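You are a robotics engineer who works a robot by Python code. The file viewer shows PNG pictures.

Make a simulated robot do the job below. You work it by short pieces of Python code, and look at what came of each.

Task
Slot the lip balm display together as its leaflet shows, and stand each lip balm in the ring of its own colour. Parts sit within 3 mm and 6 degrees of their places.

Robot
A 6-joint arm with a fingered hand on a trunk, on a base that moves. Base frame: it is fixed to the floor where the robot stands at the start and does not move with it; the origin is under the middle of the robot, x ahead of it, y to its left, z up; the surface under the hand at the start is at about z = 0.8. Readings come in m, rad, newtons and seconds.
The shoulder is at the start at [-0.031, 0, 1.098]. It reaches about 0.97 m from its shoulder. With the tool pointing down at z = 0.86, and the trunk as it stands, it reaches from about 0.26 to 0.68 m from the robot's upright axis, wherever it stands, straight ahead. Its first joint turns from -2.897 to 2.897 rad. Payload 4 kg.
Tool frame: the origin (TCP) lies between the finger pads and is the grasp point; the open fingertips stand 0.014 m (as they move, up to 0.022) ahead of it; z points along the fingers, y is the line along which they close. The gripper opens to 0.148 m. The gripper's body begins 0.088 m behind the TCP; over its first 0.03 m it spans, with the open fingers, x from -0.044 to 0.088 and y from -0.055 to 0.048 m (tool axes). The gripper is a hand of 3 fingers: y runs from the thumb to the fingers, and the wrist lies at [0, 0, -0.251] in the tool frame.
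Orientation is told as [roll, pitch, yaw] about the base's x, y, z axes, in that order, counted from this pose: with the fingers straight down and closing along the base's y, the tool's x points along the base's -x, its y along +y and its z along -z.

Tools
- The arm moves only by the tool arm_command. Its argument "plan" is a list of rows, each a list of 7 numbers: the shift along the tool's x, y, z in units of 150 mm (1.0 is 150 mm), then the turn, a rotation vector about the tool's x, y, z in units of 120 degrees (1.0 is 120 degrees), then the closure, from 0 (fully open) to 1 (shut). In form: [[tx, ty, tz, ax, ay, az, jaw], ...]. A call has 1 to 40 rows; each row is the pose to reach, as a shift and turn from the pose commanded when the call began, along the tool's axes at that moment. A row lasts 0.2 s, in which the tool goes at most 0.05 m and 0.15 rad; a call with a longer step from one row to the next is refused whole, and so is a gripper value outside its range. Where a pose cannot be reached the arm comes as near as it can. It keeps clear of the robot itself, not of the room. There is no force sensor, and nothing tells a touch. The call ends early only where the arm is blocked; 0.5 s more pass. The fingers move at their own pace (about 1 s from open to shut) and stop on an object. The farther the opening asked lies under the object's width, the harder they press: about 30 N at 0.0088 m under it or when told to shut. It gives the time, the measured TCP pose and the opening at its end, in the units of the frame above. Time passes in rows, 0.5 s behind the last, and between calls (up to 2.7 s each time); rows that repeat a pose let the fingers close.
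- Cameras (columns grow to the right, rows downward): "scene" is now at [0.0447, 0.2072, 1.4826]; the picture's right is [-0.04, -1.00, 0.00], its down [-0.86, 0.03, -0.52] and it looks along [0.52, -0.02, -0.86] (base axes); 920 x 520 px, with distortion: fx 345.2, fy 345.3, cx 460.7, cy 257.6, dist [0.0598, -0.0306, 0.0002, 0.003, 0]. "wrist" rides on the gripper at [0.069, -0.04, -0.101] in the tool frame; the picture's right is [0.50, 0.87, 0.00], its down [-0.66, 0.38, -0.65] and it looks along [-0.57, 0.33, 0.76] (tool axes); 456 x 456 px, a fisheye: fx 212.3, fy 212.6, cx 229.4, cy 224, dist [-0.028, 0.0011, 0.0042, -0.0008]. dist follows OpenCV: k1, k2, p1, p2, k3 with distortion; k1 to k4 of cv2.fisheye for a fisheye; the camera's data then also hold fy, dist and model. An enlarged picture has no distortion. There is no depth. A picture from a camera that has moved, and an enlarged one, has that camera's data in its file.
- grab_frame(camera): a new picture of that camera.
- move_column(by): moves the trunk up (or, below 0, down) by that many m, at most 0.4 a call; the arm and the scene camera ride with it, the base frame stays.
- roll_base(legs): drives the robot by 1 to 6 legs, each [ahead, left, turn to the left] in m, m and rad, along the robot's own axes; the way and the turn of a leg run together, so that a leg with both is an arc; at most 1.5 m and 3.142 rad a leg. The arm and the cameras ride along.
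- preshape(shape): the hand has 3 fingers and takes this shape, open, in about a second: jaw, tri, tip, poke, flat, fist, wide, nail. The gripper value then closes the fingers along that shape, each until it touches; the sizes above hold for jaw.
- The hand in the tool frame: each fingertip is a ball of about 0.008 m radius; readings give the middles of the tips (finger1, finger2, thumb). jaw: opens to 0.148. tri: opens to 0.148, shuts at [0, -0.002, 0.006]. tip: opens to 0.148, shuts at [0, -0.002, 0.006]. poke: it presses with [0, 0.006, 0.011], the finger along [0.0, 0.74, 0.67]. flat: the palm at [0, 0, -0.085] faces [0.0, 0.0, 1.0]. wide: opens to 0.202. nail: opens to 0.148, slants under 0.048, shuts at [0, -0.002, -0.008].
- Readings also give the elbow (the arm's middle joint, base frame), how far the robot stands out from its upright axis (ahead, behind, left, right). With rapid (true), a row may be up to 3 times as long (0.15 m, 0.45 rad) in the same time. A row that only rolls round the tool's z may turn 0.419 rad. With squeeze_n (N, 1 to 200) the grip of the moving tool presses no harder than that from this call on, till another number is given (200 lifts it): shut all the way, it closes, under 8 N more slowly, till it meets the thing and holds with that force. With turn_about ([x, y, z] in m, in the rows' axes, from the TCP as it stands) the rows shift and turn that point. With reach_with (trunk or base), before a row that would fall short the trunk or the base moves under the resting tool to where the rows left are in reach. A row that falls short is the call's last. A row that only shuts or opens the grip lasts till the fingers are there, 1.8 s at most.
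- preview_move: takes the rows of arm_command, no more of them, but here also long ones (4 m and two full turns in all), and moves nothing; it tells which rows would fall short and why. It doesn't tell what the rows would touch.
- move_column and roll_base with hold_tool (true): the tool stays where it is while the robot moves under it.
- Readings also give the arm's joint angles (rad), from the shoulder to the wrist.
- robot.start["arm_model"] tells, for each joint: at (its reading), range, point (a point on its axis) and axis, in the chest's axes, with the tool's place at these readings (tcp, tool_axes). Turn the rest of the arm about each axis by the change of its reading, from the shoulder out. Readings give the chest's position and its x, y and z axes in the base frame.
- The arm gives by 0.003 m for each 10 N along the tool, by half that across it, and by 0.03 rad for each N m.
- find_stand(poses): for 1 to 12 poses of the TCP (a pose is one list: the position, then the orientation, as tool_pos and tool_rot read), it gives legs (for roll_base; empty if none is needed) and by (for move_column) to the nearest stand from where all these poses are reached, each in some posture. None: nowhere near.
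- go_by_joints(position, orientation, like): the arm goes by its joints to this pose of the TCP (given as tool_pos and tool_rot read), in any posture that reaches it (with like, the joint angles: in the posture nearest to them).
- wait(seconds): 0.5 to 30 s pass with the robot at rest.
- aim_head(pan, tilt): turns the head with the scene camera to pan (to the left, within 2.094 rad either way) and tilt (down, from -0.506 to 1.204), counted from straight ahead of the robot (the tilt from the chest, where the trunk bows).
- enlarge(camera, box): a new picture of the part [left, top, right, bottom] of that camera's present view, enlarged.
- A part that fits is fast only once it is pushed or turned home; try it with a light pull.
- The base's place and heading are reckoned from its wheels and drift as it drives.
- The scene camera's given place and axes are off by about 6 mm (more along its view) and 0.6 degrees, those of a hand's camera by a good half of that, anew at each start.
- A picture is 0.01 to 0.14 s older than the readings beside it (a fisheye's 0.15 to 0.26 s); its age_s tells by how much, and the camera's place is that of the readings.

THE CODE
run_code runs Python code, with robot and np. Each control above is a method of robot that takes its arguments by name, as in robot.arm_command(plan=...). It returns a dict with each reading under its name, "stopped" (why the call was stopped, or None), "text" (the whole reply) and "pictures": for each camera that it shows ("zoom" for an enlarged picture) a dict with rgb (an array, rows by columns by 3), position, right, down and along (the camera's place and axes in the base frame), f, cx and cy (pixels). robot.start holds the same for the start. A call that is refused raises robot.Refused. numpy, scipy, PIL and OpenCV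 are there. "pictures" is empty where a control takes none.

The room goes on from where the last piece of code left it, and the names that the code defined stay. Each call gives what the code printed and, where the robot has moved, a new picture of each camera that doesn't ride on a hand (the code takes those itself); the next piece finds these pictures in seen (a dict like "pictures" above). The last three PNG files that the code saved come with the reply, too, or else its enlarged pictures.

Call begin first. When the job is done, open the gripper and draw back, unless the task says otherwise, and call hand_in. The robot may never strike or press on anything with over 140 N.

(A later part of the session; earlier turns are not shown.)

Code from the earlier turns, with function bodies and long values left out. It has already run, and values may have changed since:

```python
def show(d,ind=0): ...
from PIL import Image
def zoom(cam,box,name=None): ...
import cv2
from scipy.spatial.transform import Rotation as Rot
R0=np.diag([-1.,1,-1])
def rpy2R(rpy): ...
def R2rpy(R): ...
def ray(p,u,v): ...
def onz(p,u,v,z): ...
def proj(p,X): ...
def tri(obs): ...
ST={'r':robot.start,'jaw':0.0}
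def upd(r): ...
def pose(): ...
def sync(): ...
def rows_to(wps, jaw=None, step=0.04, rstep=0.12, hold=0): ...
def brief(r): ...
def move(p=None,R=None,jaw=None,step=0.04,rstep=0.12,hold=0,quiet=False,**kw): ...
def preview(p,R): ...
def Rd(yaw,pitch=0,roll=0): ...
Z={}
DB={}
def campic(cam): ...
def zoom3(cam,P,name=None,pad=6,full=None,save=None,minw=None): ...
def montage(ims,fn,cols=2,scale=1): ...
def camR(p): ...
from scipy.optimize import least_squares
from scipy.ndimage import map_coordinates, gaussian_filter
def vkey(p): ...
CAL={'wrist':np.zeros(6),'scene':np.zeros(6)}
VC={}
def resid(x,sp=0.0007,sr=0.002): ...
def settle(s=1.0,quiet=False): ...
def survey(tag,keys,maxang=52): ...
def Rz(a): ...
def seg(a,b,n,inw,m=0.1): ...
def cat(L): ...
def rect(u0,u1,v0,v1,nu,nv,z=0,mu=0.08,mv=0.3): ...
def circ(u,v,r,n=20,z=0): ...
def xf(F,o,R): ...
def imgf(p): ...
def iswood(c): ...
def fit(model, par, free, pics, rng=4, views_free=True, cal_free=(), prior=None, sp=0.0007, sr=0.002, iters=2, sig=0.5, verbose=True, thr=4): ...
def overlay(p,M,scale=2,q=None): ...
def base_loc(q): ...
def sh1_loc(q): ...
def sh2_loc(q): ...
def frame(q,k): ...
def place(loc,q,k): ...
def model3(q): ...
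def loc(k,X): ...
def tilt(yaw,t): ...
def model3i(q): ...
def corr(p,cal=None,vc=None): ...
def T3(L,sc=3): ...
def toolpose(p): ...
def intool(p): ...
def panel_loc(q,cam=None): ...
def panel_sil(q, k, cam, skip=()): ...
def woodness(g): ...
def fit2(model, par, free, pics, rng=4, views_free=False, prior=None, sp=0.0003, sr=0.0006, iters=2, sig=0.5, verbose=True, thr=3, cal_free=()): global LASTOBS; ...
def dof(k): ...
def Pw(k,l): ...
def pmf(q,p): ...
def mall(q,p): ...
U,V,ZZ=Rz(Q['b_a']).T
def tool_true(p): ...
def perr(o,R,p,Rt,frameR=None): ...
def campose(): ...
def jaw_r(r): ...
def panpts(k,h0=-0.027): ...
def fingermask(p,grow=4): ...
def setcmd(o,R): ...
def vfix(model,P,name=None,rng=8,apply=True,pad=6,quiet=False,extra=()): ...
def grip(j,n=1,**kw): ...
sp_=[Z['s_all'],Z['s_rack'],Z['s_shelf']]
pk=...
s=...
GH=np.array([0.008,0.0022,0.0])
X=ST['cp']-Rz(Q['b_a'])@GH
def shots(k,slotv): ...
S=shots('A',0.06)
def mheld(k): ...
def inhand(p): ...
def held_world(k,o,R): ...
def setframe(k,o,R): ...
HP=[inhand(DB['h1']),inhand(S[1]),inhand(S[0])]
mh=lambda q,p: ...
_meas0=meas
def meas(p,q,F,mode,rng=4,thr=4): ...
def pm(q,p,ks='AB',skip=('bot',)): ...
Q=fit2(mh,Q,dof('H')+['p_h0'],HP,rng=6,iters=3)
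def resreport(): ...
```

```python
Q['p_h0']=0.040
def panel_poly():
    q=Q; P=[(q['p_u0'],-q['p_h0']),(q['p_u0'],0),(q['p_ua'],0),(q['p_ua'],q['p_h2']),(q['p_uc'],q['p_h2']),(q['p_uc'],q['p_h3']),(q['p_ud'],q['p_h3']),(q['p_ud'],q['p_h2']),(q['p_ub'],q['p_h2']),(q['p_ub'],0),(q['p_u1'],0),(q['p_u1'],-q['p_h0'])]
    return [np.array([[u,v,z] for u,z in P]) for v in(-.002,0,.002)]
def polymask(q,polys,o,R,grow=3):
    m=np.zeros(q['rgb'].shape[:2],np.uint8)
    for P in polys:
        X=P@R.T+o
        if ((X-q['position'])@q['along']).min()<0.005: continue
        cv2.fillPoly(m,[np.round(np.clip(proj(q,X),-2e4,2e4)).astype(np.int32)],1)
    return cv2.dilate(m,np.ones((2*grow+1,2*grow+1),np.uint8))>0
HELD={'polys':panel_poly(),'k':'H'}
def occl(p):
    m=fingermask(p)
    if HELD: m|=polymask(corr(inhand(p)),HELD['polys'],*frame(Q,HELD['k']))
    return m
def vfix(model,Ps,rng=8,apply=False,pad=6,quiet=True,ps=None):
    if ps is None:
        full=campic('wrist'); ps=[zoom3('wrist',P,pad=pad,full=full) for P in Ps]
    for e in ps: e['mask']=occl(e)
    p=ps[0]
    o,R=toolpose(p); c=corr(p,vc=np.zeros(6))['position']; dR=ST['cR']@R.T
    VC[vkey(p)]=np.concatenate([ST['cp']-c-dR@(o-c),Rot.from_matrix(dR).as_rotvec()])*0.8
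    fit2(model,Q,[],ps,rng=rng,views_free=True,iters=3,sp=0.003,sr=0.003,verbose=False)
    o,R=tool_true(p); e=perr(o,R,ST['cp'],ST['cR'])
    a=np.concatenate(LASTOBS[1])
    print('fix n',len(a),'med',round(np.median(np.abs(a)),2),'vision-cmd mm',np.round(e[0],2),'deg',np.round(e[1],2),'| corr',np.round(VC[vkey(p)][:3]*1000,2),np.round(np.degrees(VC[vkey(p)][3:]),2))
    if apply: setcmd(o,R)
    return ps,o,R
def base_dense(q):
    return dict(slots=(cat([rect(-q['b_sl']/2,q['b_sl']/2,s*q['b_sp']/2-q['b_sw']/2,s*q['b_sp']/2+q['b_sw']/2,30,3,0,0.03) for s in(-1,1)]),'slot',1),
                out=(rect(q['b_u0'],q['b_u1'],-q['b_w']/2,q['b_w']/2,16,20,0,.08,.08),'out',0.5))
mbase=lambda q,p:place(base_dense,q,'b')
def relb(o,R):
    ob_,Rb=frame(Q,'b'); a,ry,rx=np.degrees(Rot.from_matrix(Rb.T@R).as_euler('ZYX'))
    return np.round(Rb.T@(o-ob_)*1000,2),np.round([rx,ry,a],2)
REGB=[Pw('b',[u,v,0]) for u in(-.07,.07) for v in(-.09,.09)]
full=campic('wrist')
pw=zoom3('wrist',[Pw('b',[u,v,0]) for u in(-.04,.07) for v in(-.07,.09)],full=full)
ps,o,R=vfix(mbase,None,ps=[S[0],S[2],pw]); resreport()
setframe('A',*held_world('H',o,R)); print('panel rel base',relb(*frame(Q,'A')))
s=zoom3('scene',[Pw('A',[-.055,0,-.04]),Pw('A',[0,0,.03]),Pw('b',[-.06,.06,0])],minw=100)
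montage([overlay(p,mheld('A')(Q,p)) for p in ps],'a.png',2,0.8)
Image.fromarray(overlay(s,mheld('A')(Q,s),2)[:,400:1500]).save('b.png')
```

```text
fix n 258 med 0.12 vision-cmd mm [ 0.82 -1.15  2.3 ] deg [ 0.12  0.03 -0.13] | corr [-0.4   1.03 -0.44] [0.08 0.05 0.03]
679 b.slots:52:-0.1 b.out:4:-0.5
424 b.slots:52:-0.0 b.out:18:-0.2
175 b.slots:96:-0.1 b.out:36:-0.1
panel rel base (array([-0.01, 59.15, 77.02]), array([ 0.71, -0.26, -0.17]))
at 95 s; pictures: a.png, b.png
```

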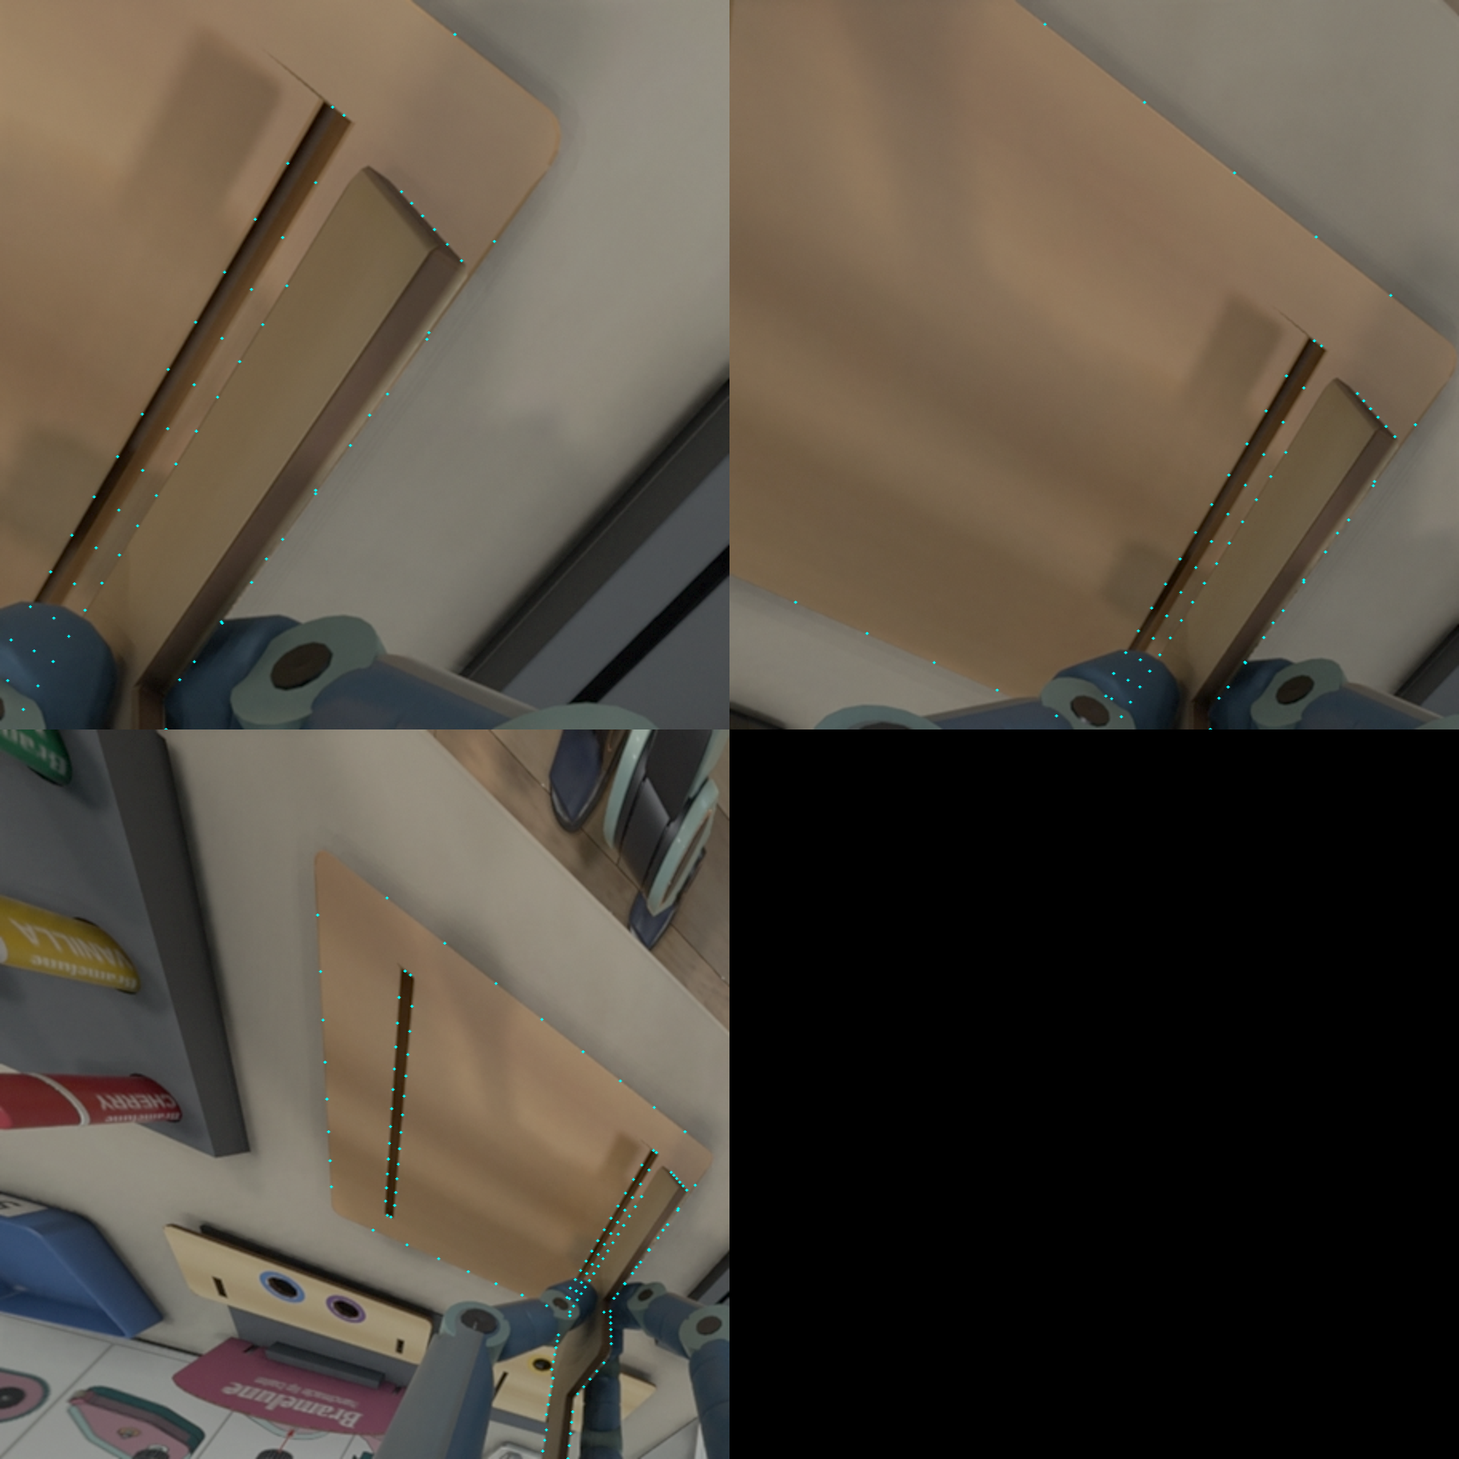

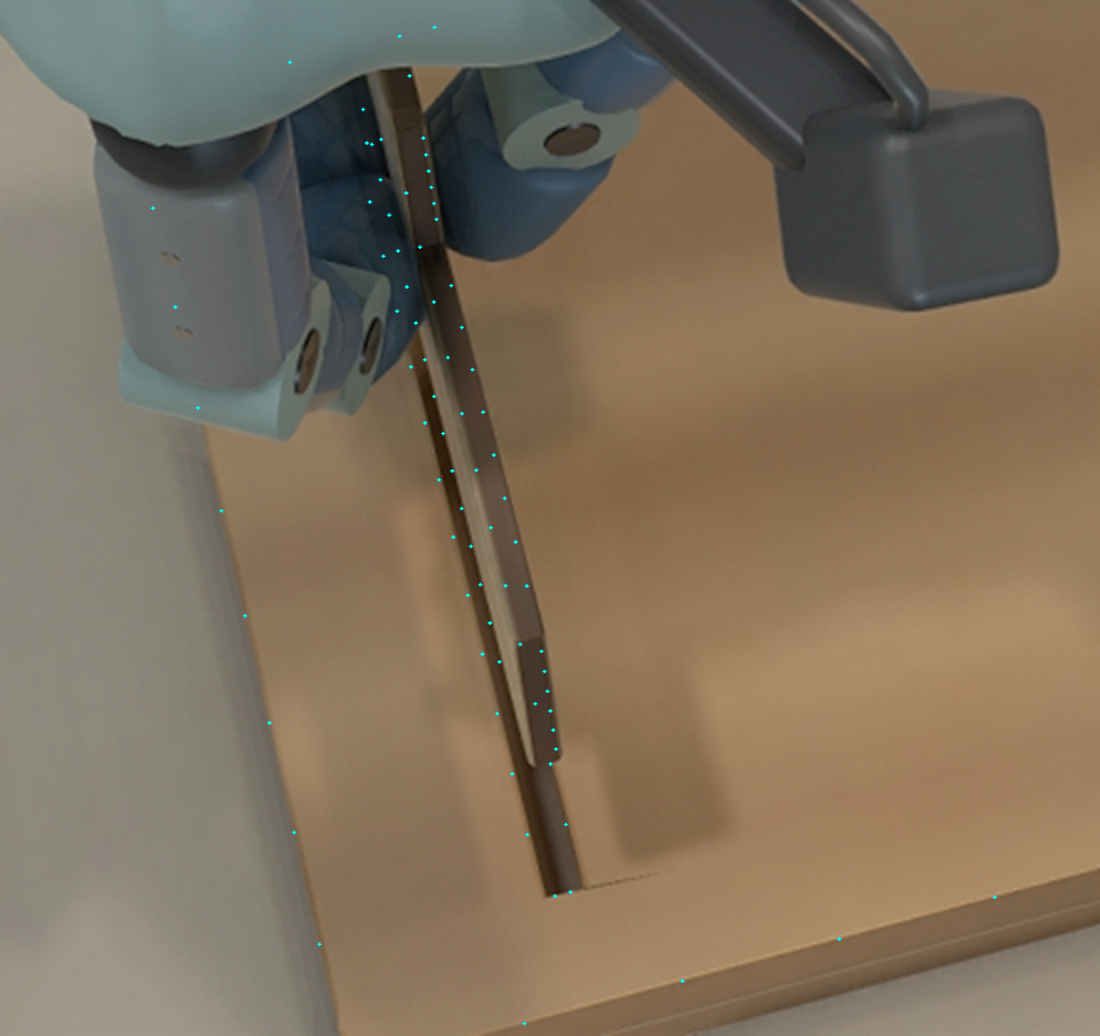

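```python
def tool_for(k,ow,Rw):
    oh,Rh=frame(Q,k); Rt=Rw@Rh.T
    return ow-Rt@oh,Rt@R0
def put(l,k='H',ref='b',ang=(0,0,0),**kw):
    ob_,Rb=frame(Q,ref)
    p,R=tool_for(k,ob_+Rb@np.array(l,float),Rb@Rot.from_euler('xyz',np.radians(ang)).as_matrix())
    kw.setdefault('quiet',True)
    return move(p,R,**kw)
def base_regs(sv):
    return [[Pw('b',[u,v,0]) for u in(-.058,0.0) for v in(sv-.012,sv+.012)],
            [Pw('b',[u,v,0]) for u in(-.06,.06) for v in(sv-.03,sv+.03)],
            [Pw('b',[u,v,0]) for u in(-.04,.07) for v in(-.07,.09)]]
setcmd(o,R)
SV=Q['b_sp']/2
put([0,SV,0.050],step=0.01); settle(0.7,True)
ps,o,R=vfix(mbase,base_regs(SV),apply=True); print(relb(*held_world('H',o,R)))
put([0,SV,0.043],step=0.004); settle(0.7,True)
ps,o,R=vfix(mbase,base_regs(SV)); print(relb(*held_world('H',o,R)))
setframe('A',*held_world('H',o,R))
s=zoom3('scene',[Pw('A',[-.055,0,-.04]),Pw('A',[0,0,.03]),Pw('b',[-.06,SV,0])],minw=100)
montage([overlay(ps[0],{}),overlay(ps[0],mheld('A')(Q,ps[0]))],'a.png',2,0.8)
Image.fromarray(overlay(s,{},2)[:,400:1500]).save('b.png')
```

```text
fix n 178 med 0.11 vision-cmd mm [ 0.63  1.13 -1.15] deg [ 0.29 -0.05  0.32] | corr [ 0.2  -0.63  0.06] [ 0.2   0.09 -0.  ]
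(array([ 0.64, 61.35, 48.83]), array([ 0.29, -0.05,  0.32]))
fix n 137 med 0.18 vision-cmd mm [ 0.92 -0.85 -1.  ] deg [-0.32  0.04 -0.13] | corr [ 0.32  0.97 -1.38] [-0.04  0.04 -0.07]
(array([ 0.91, 59.47, 42.02]), array([-0.32,  0.04, -0.13]))
at 98 s; pictures: scene, a.png, b.png
```

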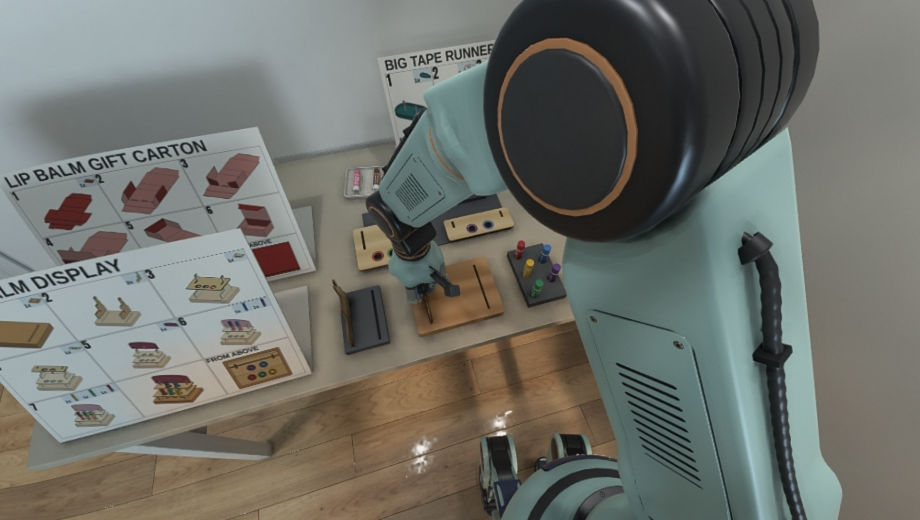

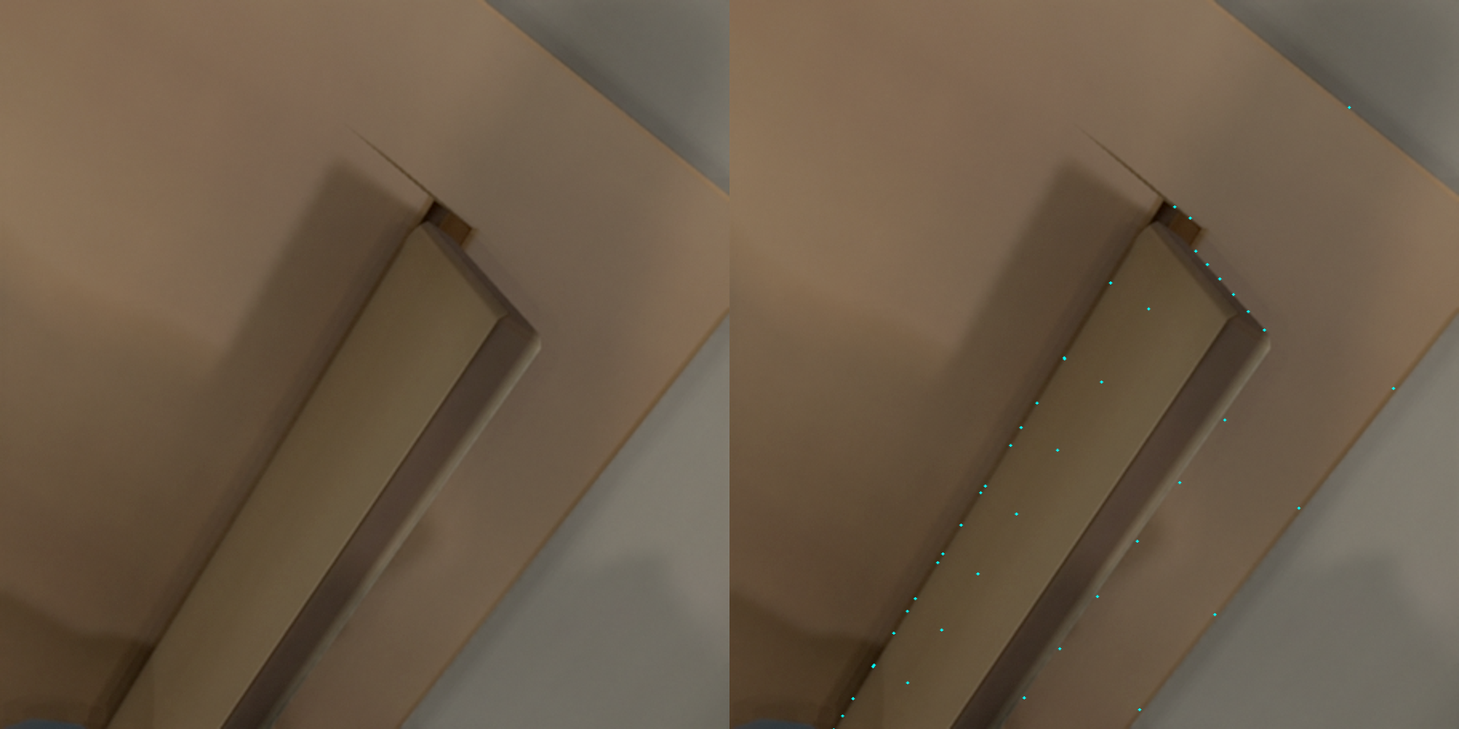

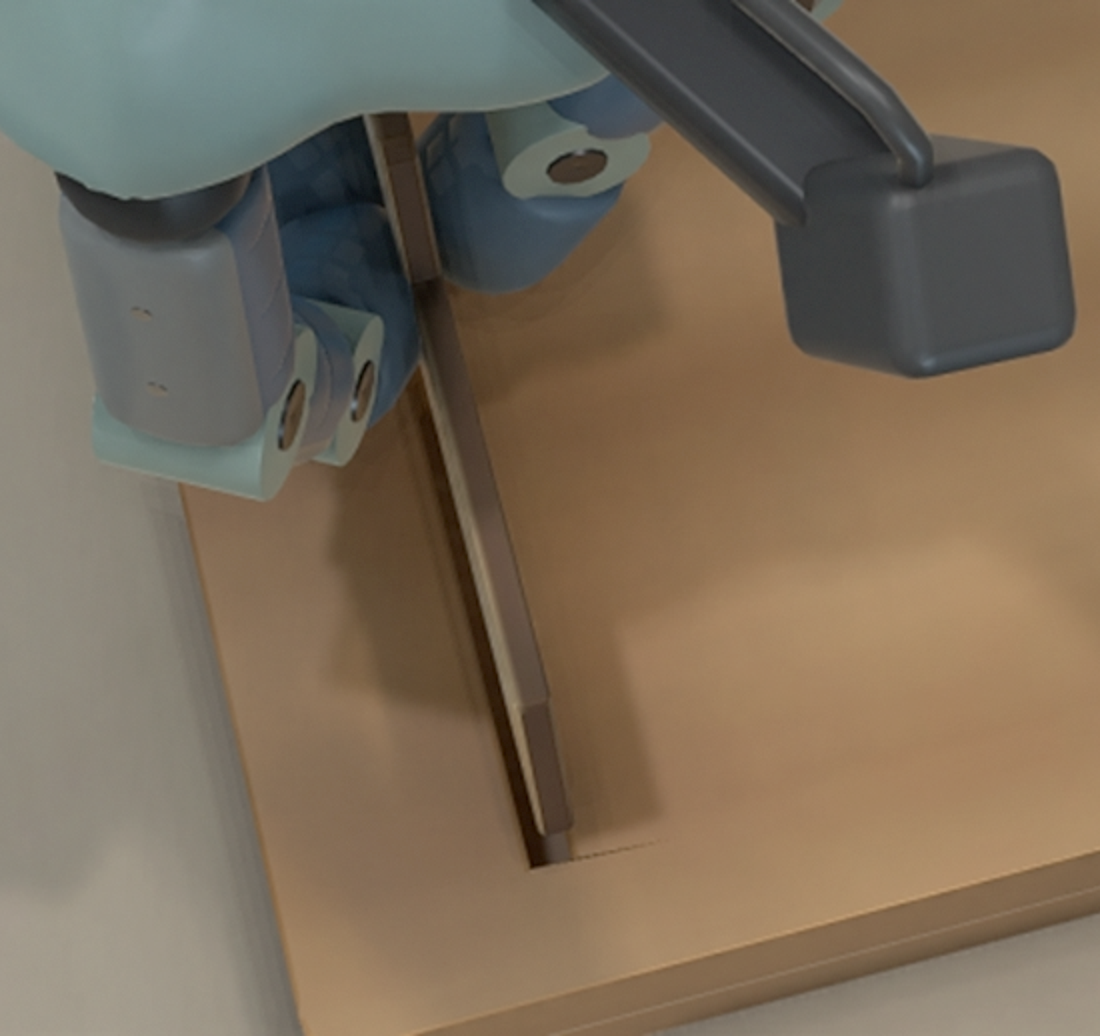

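```python
def foot(o,R):
    ow,Rw=held_world('H',o,R)
    return [np.round(loc('b',ow+Rw@np.array([u,0,-0.04]))*1000,2) for u in(-.053,.053)]
for i in range(2):
    setcmd(o,R)
    put([0,SV,0.0425],step=0.004); settle(0.7,True)
    ps,o,R=vfix(mbase,base_regs(SV)); print(relb(*held_world('H',o,R)),foot(o,R),ST['r']['joint angles'])
```

```text
fix n 145 med 0.2 vision-cmd mm [ 0.25  0.19 -0.59] deg [-0.21  0.06 -0.11] | corr [-0.07 -0.79 -1.2 ] [ 0.09  0.15 -0.02]
(array([ 0.25, 60.5 , 41.93]), array([-0.21,  0.06, -0.11])) [array([-52.79,  60.45,   1.99]), array([53.21, 60.25,  1.88])] [-0.628, 0.504, 0.0, 1.932, -0.185, 0.599, -1.035]
fix n 135 med 0.17 vision-cmd mm [ 0.07 -0.36  0.23] deg [ 0.05 -0.02 -0.13] | corr [ 0.14  0.28 -0.66] [-0.01  0.12 -0.03]
(array([ 0.06, 59.95, 42.72]), array([ 0.05, -0.02, -0.13])) [array([-52.92,  60.1 ,   2.71]), array([53.08, 59.86,  2.74])] [-0.623, 0.499, 0.0, 1.939, -0.175, 0.59, -1.049]
at 100 s; pictures: scene, 260_zoom.png, 261_zoom.png, 262_zoom.png
```

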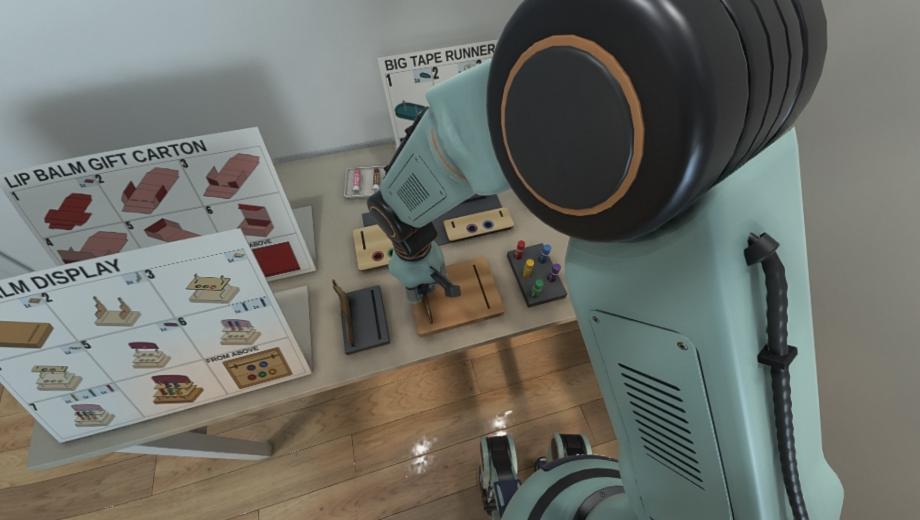

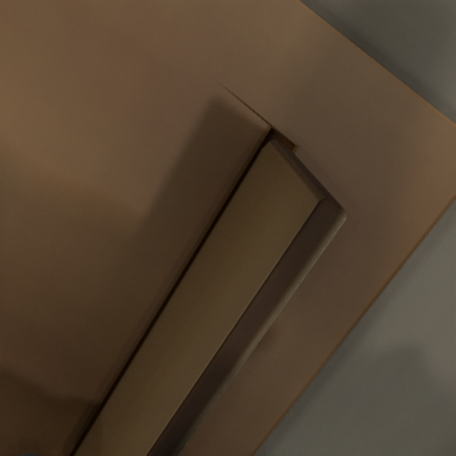

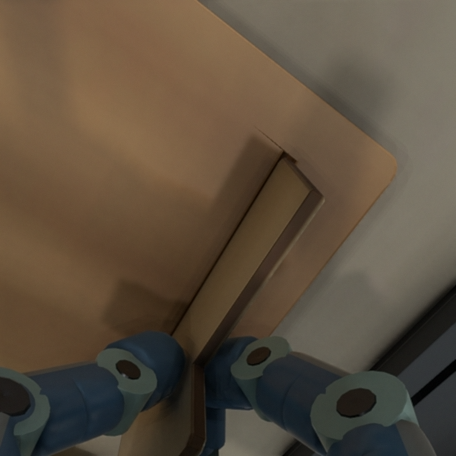

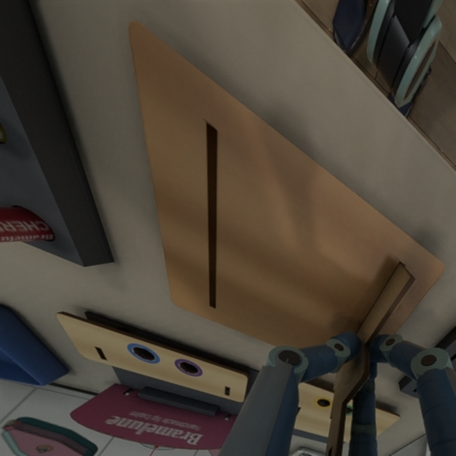

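```python
def handshots():
    full=campic('wrist'); o,R=toolpose(full); ow,Rw=held_world('H',o,R)
    W=lambda L:[ow+Rw@np.array(l) for l in L]
    a=zoom3('wrist',W([[-.055,0,-.04],[0.0,0,-.04],[-.055,0,0],[0,0,.0]]),full=full)
    b=zoom3('wrist',W([[.055,0,-.04],[0.0,0,0],[0,0,.03],[.025,0,.07],[.045,0,.07]]),full=full)
    return [inhand(a),inhand(b)]
def panel_inner(q,k,cam):
    o,R=frame(q,k); c=R.T@(cam-o); E,t=panel_loc(q); out={}; sn=np.sign(c[1])
    for a,b,n,nn,nm in E:
        N=np.array([nn[0],0,nn[1]]); vis=(c-np.array([a[0],0,a[1]]))@N>0.004
        if vis and nm in('front','top1','rise2','top2','postf'):
            out[k+'.i'+nm]=(xf(seg([a[0],sn*t,a[1]],[b[0],sn*t,b[1]],n,-N,0.15),o,R),lambda g:g[...,1],1)
    return out
def mh2(q,p): return {**pm(q,p,'H',skip=('bot','back')),**panel_inner(q,'H',p['position'])}
def checkhand(rng=5):
    hp=handshots()
    pr={k:(Q[k],0.003 if k[-1] in 'xyz' and k[-2]=='_' else 0.03) for k in dof('H')}
    q=fit2(mh2,Q,dof('H'),hp,rng=rng,iters=3,prior=pr)
    return q,hp
q0,hp=checkhand(); resreport()
setcmd(o,R)
put([0,SV,0.0365],step=0.002); settle(0.7,True)
ps,o,R=vfix(mbase,base_regs(SV)); print(relb(*held_world('H',o,R)),foot(o,R))
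q1,hp=checkhand()
s=zoom3('scene',[Pw('b',[-.06,SV,0]),Pw('b',[0,SV,0.06])],minw=100)
montage([overlay(p,mh2(q1,p)) for p in hp],'a.png',2,0.8)
Image.fromarray(overlay(s,{},2)[:,400:1500]).save('b.png')
```

```text
n 47 med|r| 0.377 rms 0.895 per pic [(12, 0.18), (35, 0.49)]
H_x=-9.85(0.25)  H_y=-3.08(0.11)  H_z=2.60(0.18)  H_a=0.58d(0.12)  H_rx=0.83d(0.16)  H_ry=0.16d(0.43)
728 H.top1:1:1.3 H.rise2:1:-1.4 H.itop1:8:-0.1 H.irise2:2:1.5
488 H.rise2:6:-0.3 H.top2:4:1.5 H.postf:3:0.4 H.postb:4:-0.0 H.tipf:1:-0.5 H.irise2:5:1.4 H.itop2:5:-0.1 H.ipostf:7:-0.6
fix n 129 med 0.1 vision-cmd mm [-1.8  -0.39  0.64] deg [ 0.05 -0.09  0.38] | corr [ 0.49  0.16 -1.24] [-0.07 -0.01  0.06]
(array([-1.79, 59.84, 37.12]), array([ 0.05, -0.09,  0.38])) [array([-54.73,  59.52,  -2.96]), array([51.27, 60.22, -2.8 ])]
n 51 med|r| 0.236 rms 0.825 per pic [(18, 0.13), (33, 0.36)]
H_x=-8.19(0.04)  H_y=-2.67(0.05)  H_z=1.87(0.09)  H_a=-0.33d(0.09)  H_rx=1.00d(0.11)  H_ry=-0.41d(0.14)
at 102 s; pictures: scene, a.png, b.png
```

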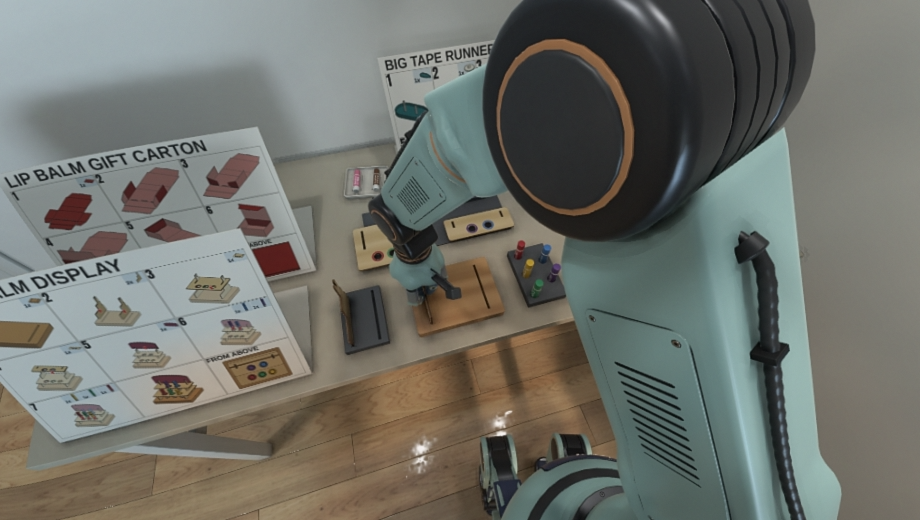

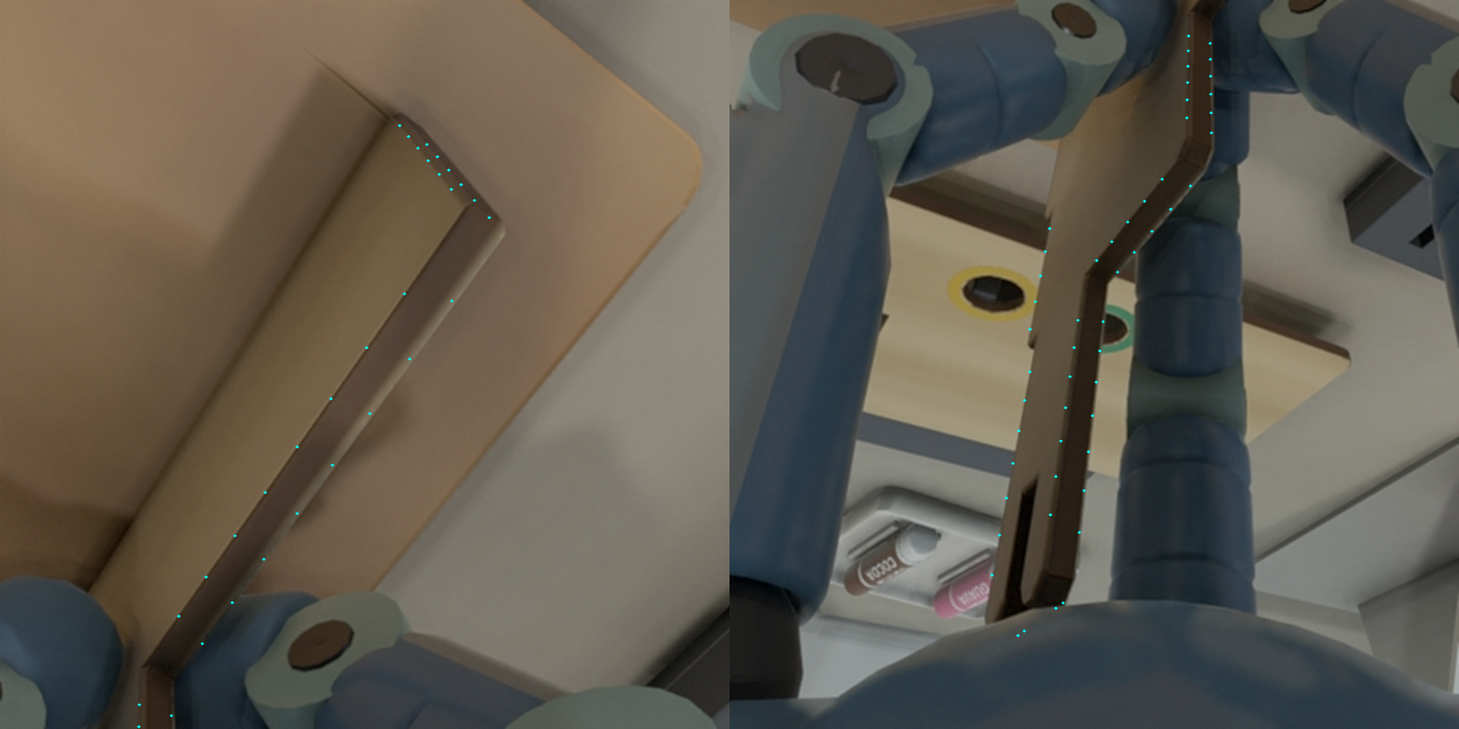

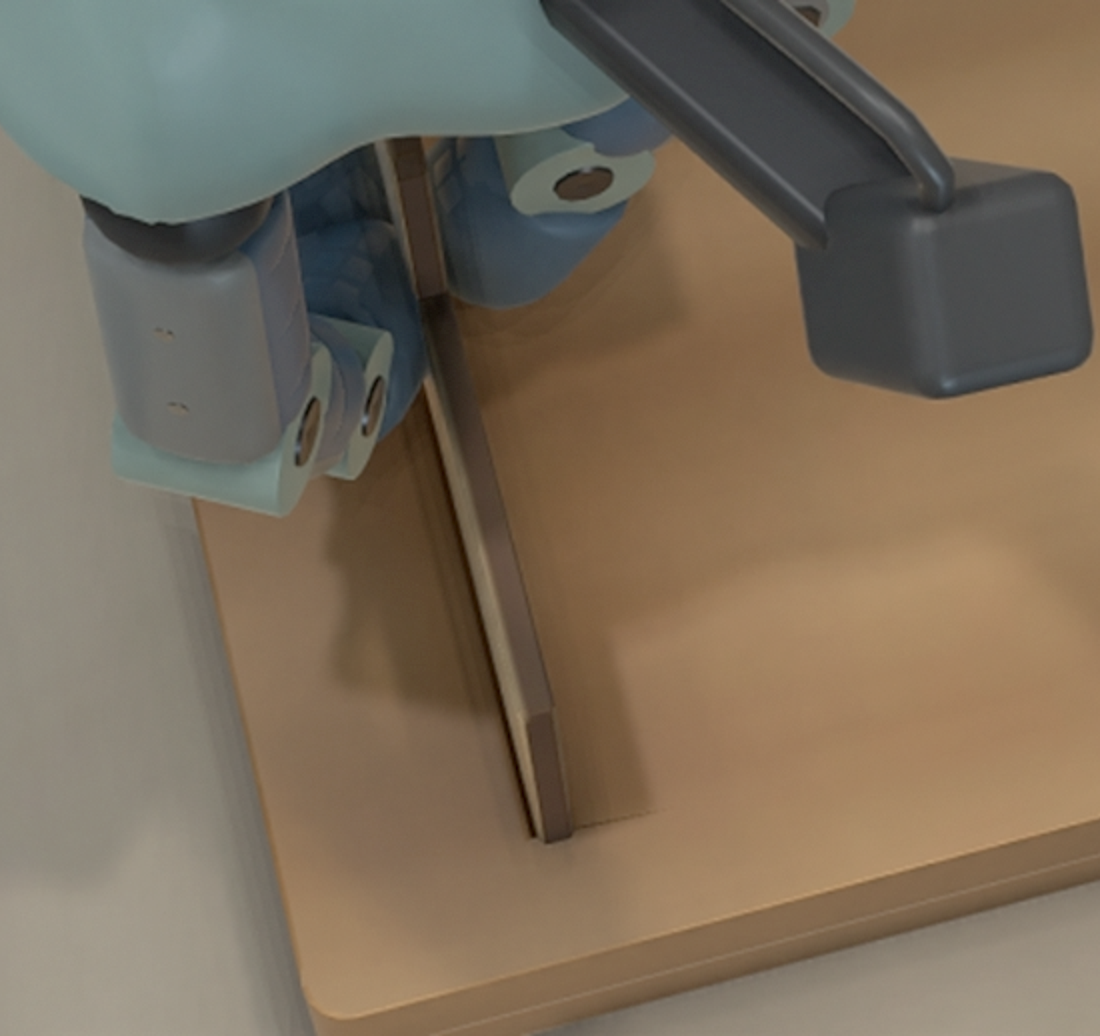

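```python
setcmd(o,R)
put([0,SV,0.0372],step=0.002); settle(0.7,True)
ps,o,R=vfix(mbase,base_regs(SV)); print(relb(*held_world('H',o,R)),foot(o,R),ST['r']['joint angles'])
s=zoom3('scene',[Pw('b',[-.06,SV,0]),Pw('b',[0,SV,0.06])],minw=100)
sb=zoom3('scene',REGB); sb['mask']=fingermask(sb)
fit2(mbase,Q,['b_x','b_y','b_a'],[sb]); print(Q['b_x'],Q['b_y'],np.degrees(Q['b_a']))
setframe('A',*held_world('H',o,R))
montage([overlay(ps[0],{}),overlay(ps[0],mheld('A')(Q,ps[0]))],'a.png',2,0.8)
Image.fromarray(overlay(s,{},2)[:,400:1500]).save('b.png')
```

```text
fix n 129 med 0.16 vision-cmd mm [-0.42 -0.61 -0.03] deg [ 0.14 -0.11 -0.12] | corr [-0.19  0.5  -0.  ] [-0.08 -0.   -0.01]
(array([-0.43, 59.69, 37.14]), array([ 0.14, -0.11, -0.12])) [array([-53.35,  59.9 ,  -2.96]), array([52.65, 59.68, -2.75])] [-0.621, 0.511, 0.0, 1.941, -0.175, 0.578, -1.049]
n 139 med|r| 0.12 rms 0.375 per pic [(139, 0.12)]
b_x=359.88(0.05)  b_y=206.12(0.02)  b_a=13.89d(0.03)
0.35978115565229946 0.2065846351613549 13.891953565529324
at 103 s; pictures: scene, a.png, b.png
```

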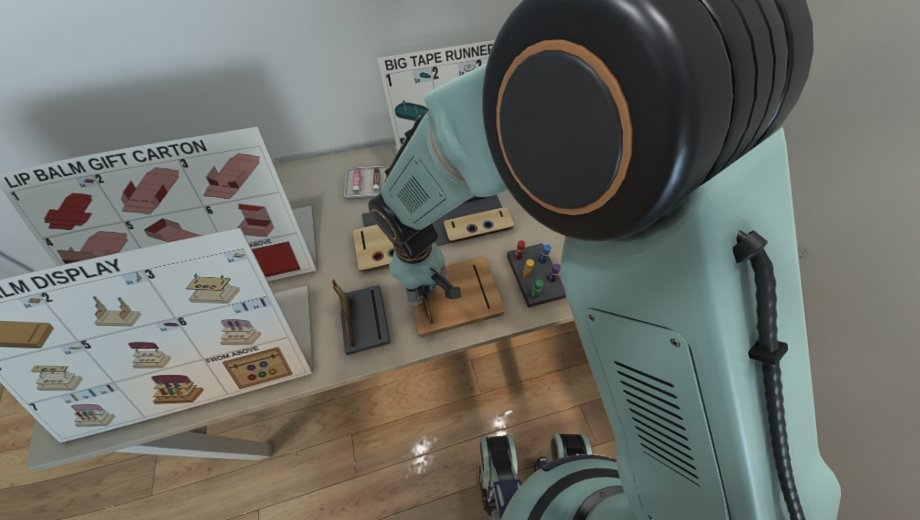

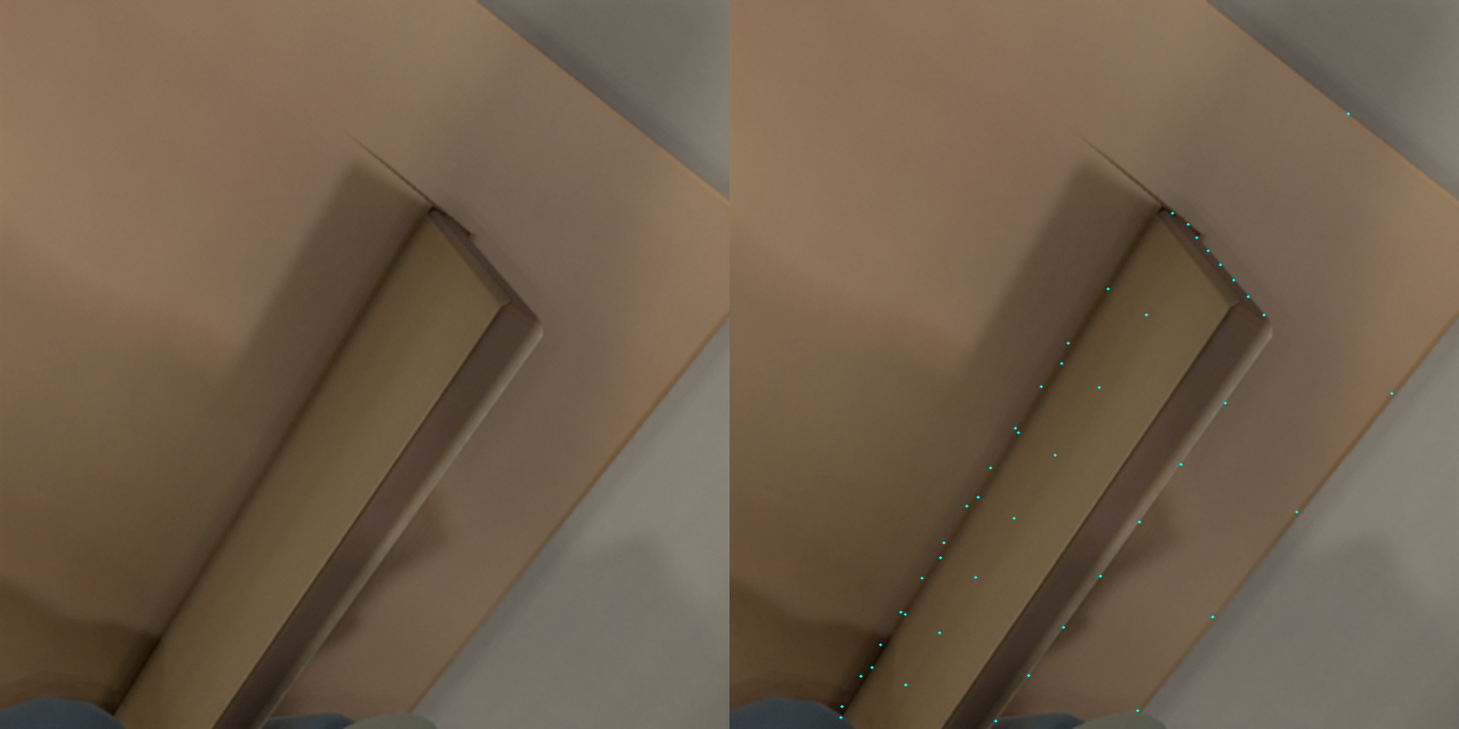

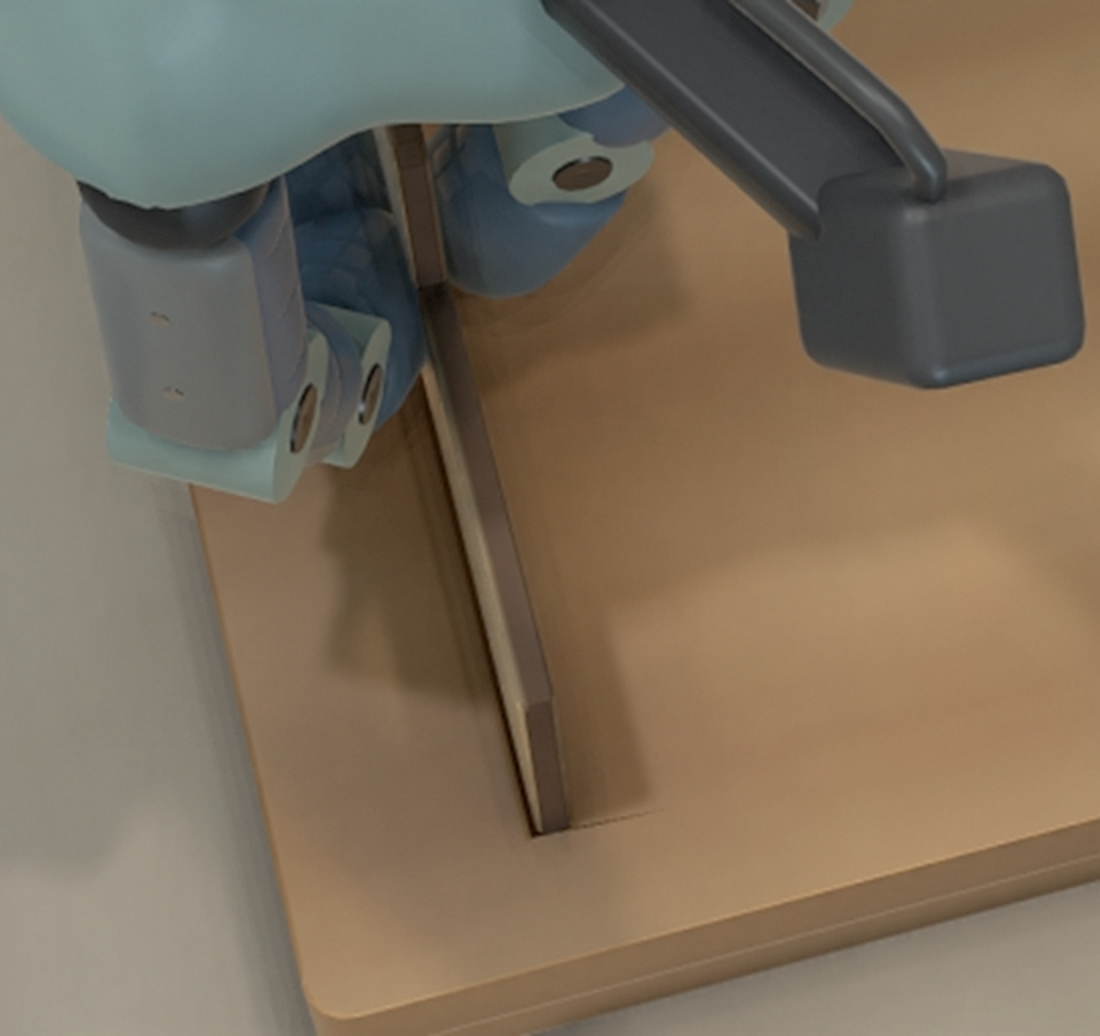

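```python
def stepdown(l,sv,ang=(0,0,0)):
    put(l,step=0.002,ang=ang); settle(0.6,True)
    ps,o,R=vfix(mbase,base_regs(sv)); print(l[2],relb(*held_world('H',o,R)),ST['r']['fingertips'])
    return ps,o,R
setcmd(o,R)
ps,o,R=stepdown([0,SV,0.033],SV)
a_=overlay(ps[0],{})
ps,o,R=stepdown([0,SV,0.029],SV)
setframe('A',*held_world('H',o,R))
montage([a_,overlay(ps[0],mheld('A')(Q,ps[0]))],'a.png',2,0.8)
```

```text
fix n 130 med 0.16 vision-cmd mm [ 0.56 -0.09 -0.39] deg [-0.36  0.13 -0.14] | corr [-0.58  0.13 -0.12] [-0.04  0.04 -0.02]
0.033 (array([ 0.56, 60.23, 32.65]), array([-0.36,  0.13, -0.15])) [[0.005, 0.0045, 0.0036], [-0.0041, 0.0045, 0.0051], [0.0003, -0.0089, 0.0045]]
fix n 131 med 0.22 vision-cmd mm [ 0.63  0.81 -1.23] deg [-0.37  0.15 -0.14] | corr [-0.1  -0.16 -0.25] [-0.07 -0.01  0.01]
0.029 (array([ 0.63, 61.13, 27.81]), array([-0.37,  0.15, -0.15])) [[0.005, 0.0045, 0.0036], [-0.0041, 0.0045, 0.0051], [0.0003, -0.0089, 0.0045]]
at 106 s; pictures: scene, a.png
```

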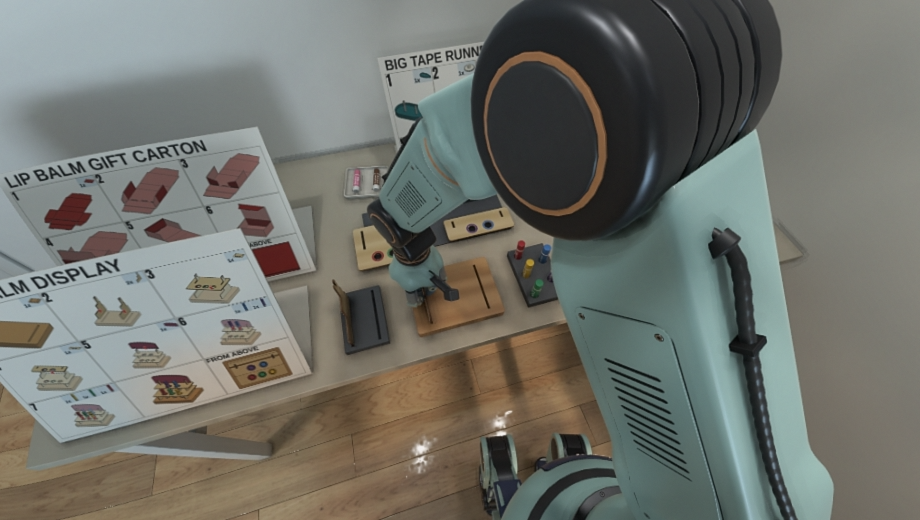

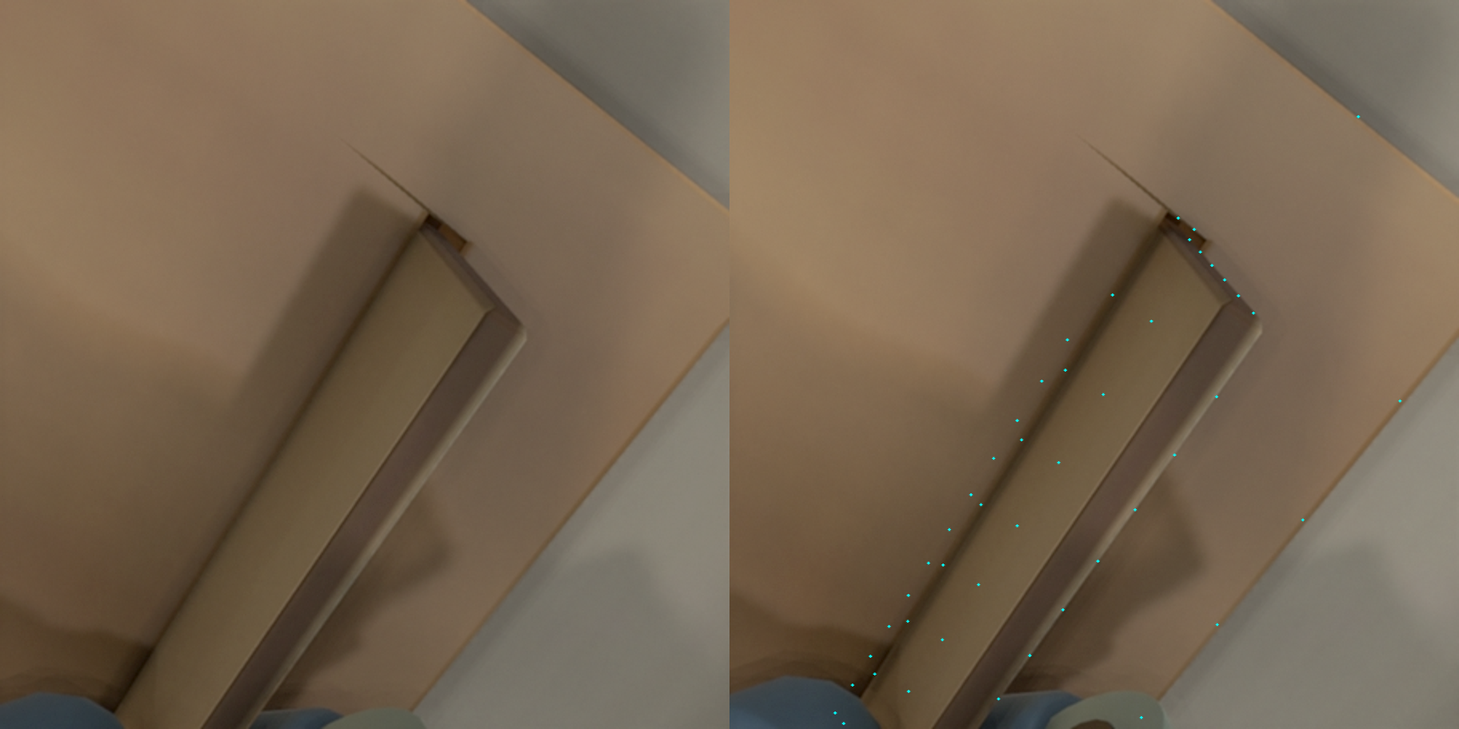

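```python
ps,o,R=stepdown([-0.0003,SV-0.0004,0.026],SV)
ps,o,R=stepdown([-0.0003,SV-0.0004,0.023],SV)
a_=overlay(ps[0],{})
q1,hp=checkhand()
setframe('A',*held_world('H',o,R))
montage([overlay(ps[0],mheld('A')(Q,ps[0])),overlay(hp[1],mh2(Q,hp[1]))],'a.png',2,0.8)
```

```text
fix n 126 med 0.18 vision-cmd mm [0.92 1.12 0.77] deg [-0.33  0.12 -0.14] | corr [-0.12  0.36  0.6 ] [-0.03  0.04 -0.07]
0.026 (array([ 0.61, 61.03, 26.8 ]), array([-0.33,  0.12, -0.14])) [[0.005, 0.0045, 0.0036], [-0.0041, 0.0045, 0.0051], [0.0003, -0.0089, 0.0045]]
fix n 129 med 0.15 vision-cmd mm [0.93 0.88 3.05] deg [-0.29 -0.03 -0.13] | corr [-0.88 -0.01 -0.42] [-0.03  0.1   0.01]
0.023 (array([ 0.63, 60.8 , 26.06]), array([-0.29, -0.03, -0.13])) [[0.005, 0.0045, 0.0036], [-0.0041, 0.0045, 0.0051], [0.0003, -0.0089, 0.0045]]
n 45 med|r| 0.561 rms 1.027 per pic [(15, 0.24), (30, 0.7)]
H_x=-8.25(0.05)  H_y=-2.13(0.07)  H_z=2.04(0.12)  H_a=0.41d(0.11)  H_rx=1.23d(0.13)  H_ry=-0.52d(0.17)
at 109 s; pictures: scene, a.png
```

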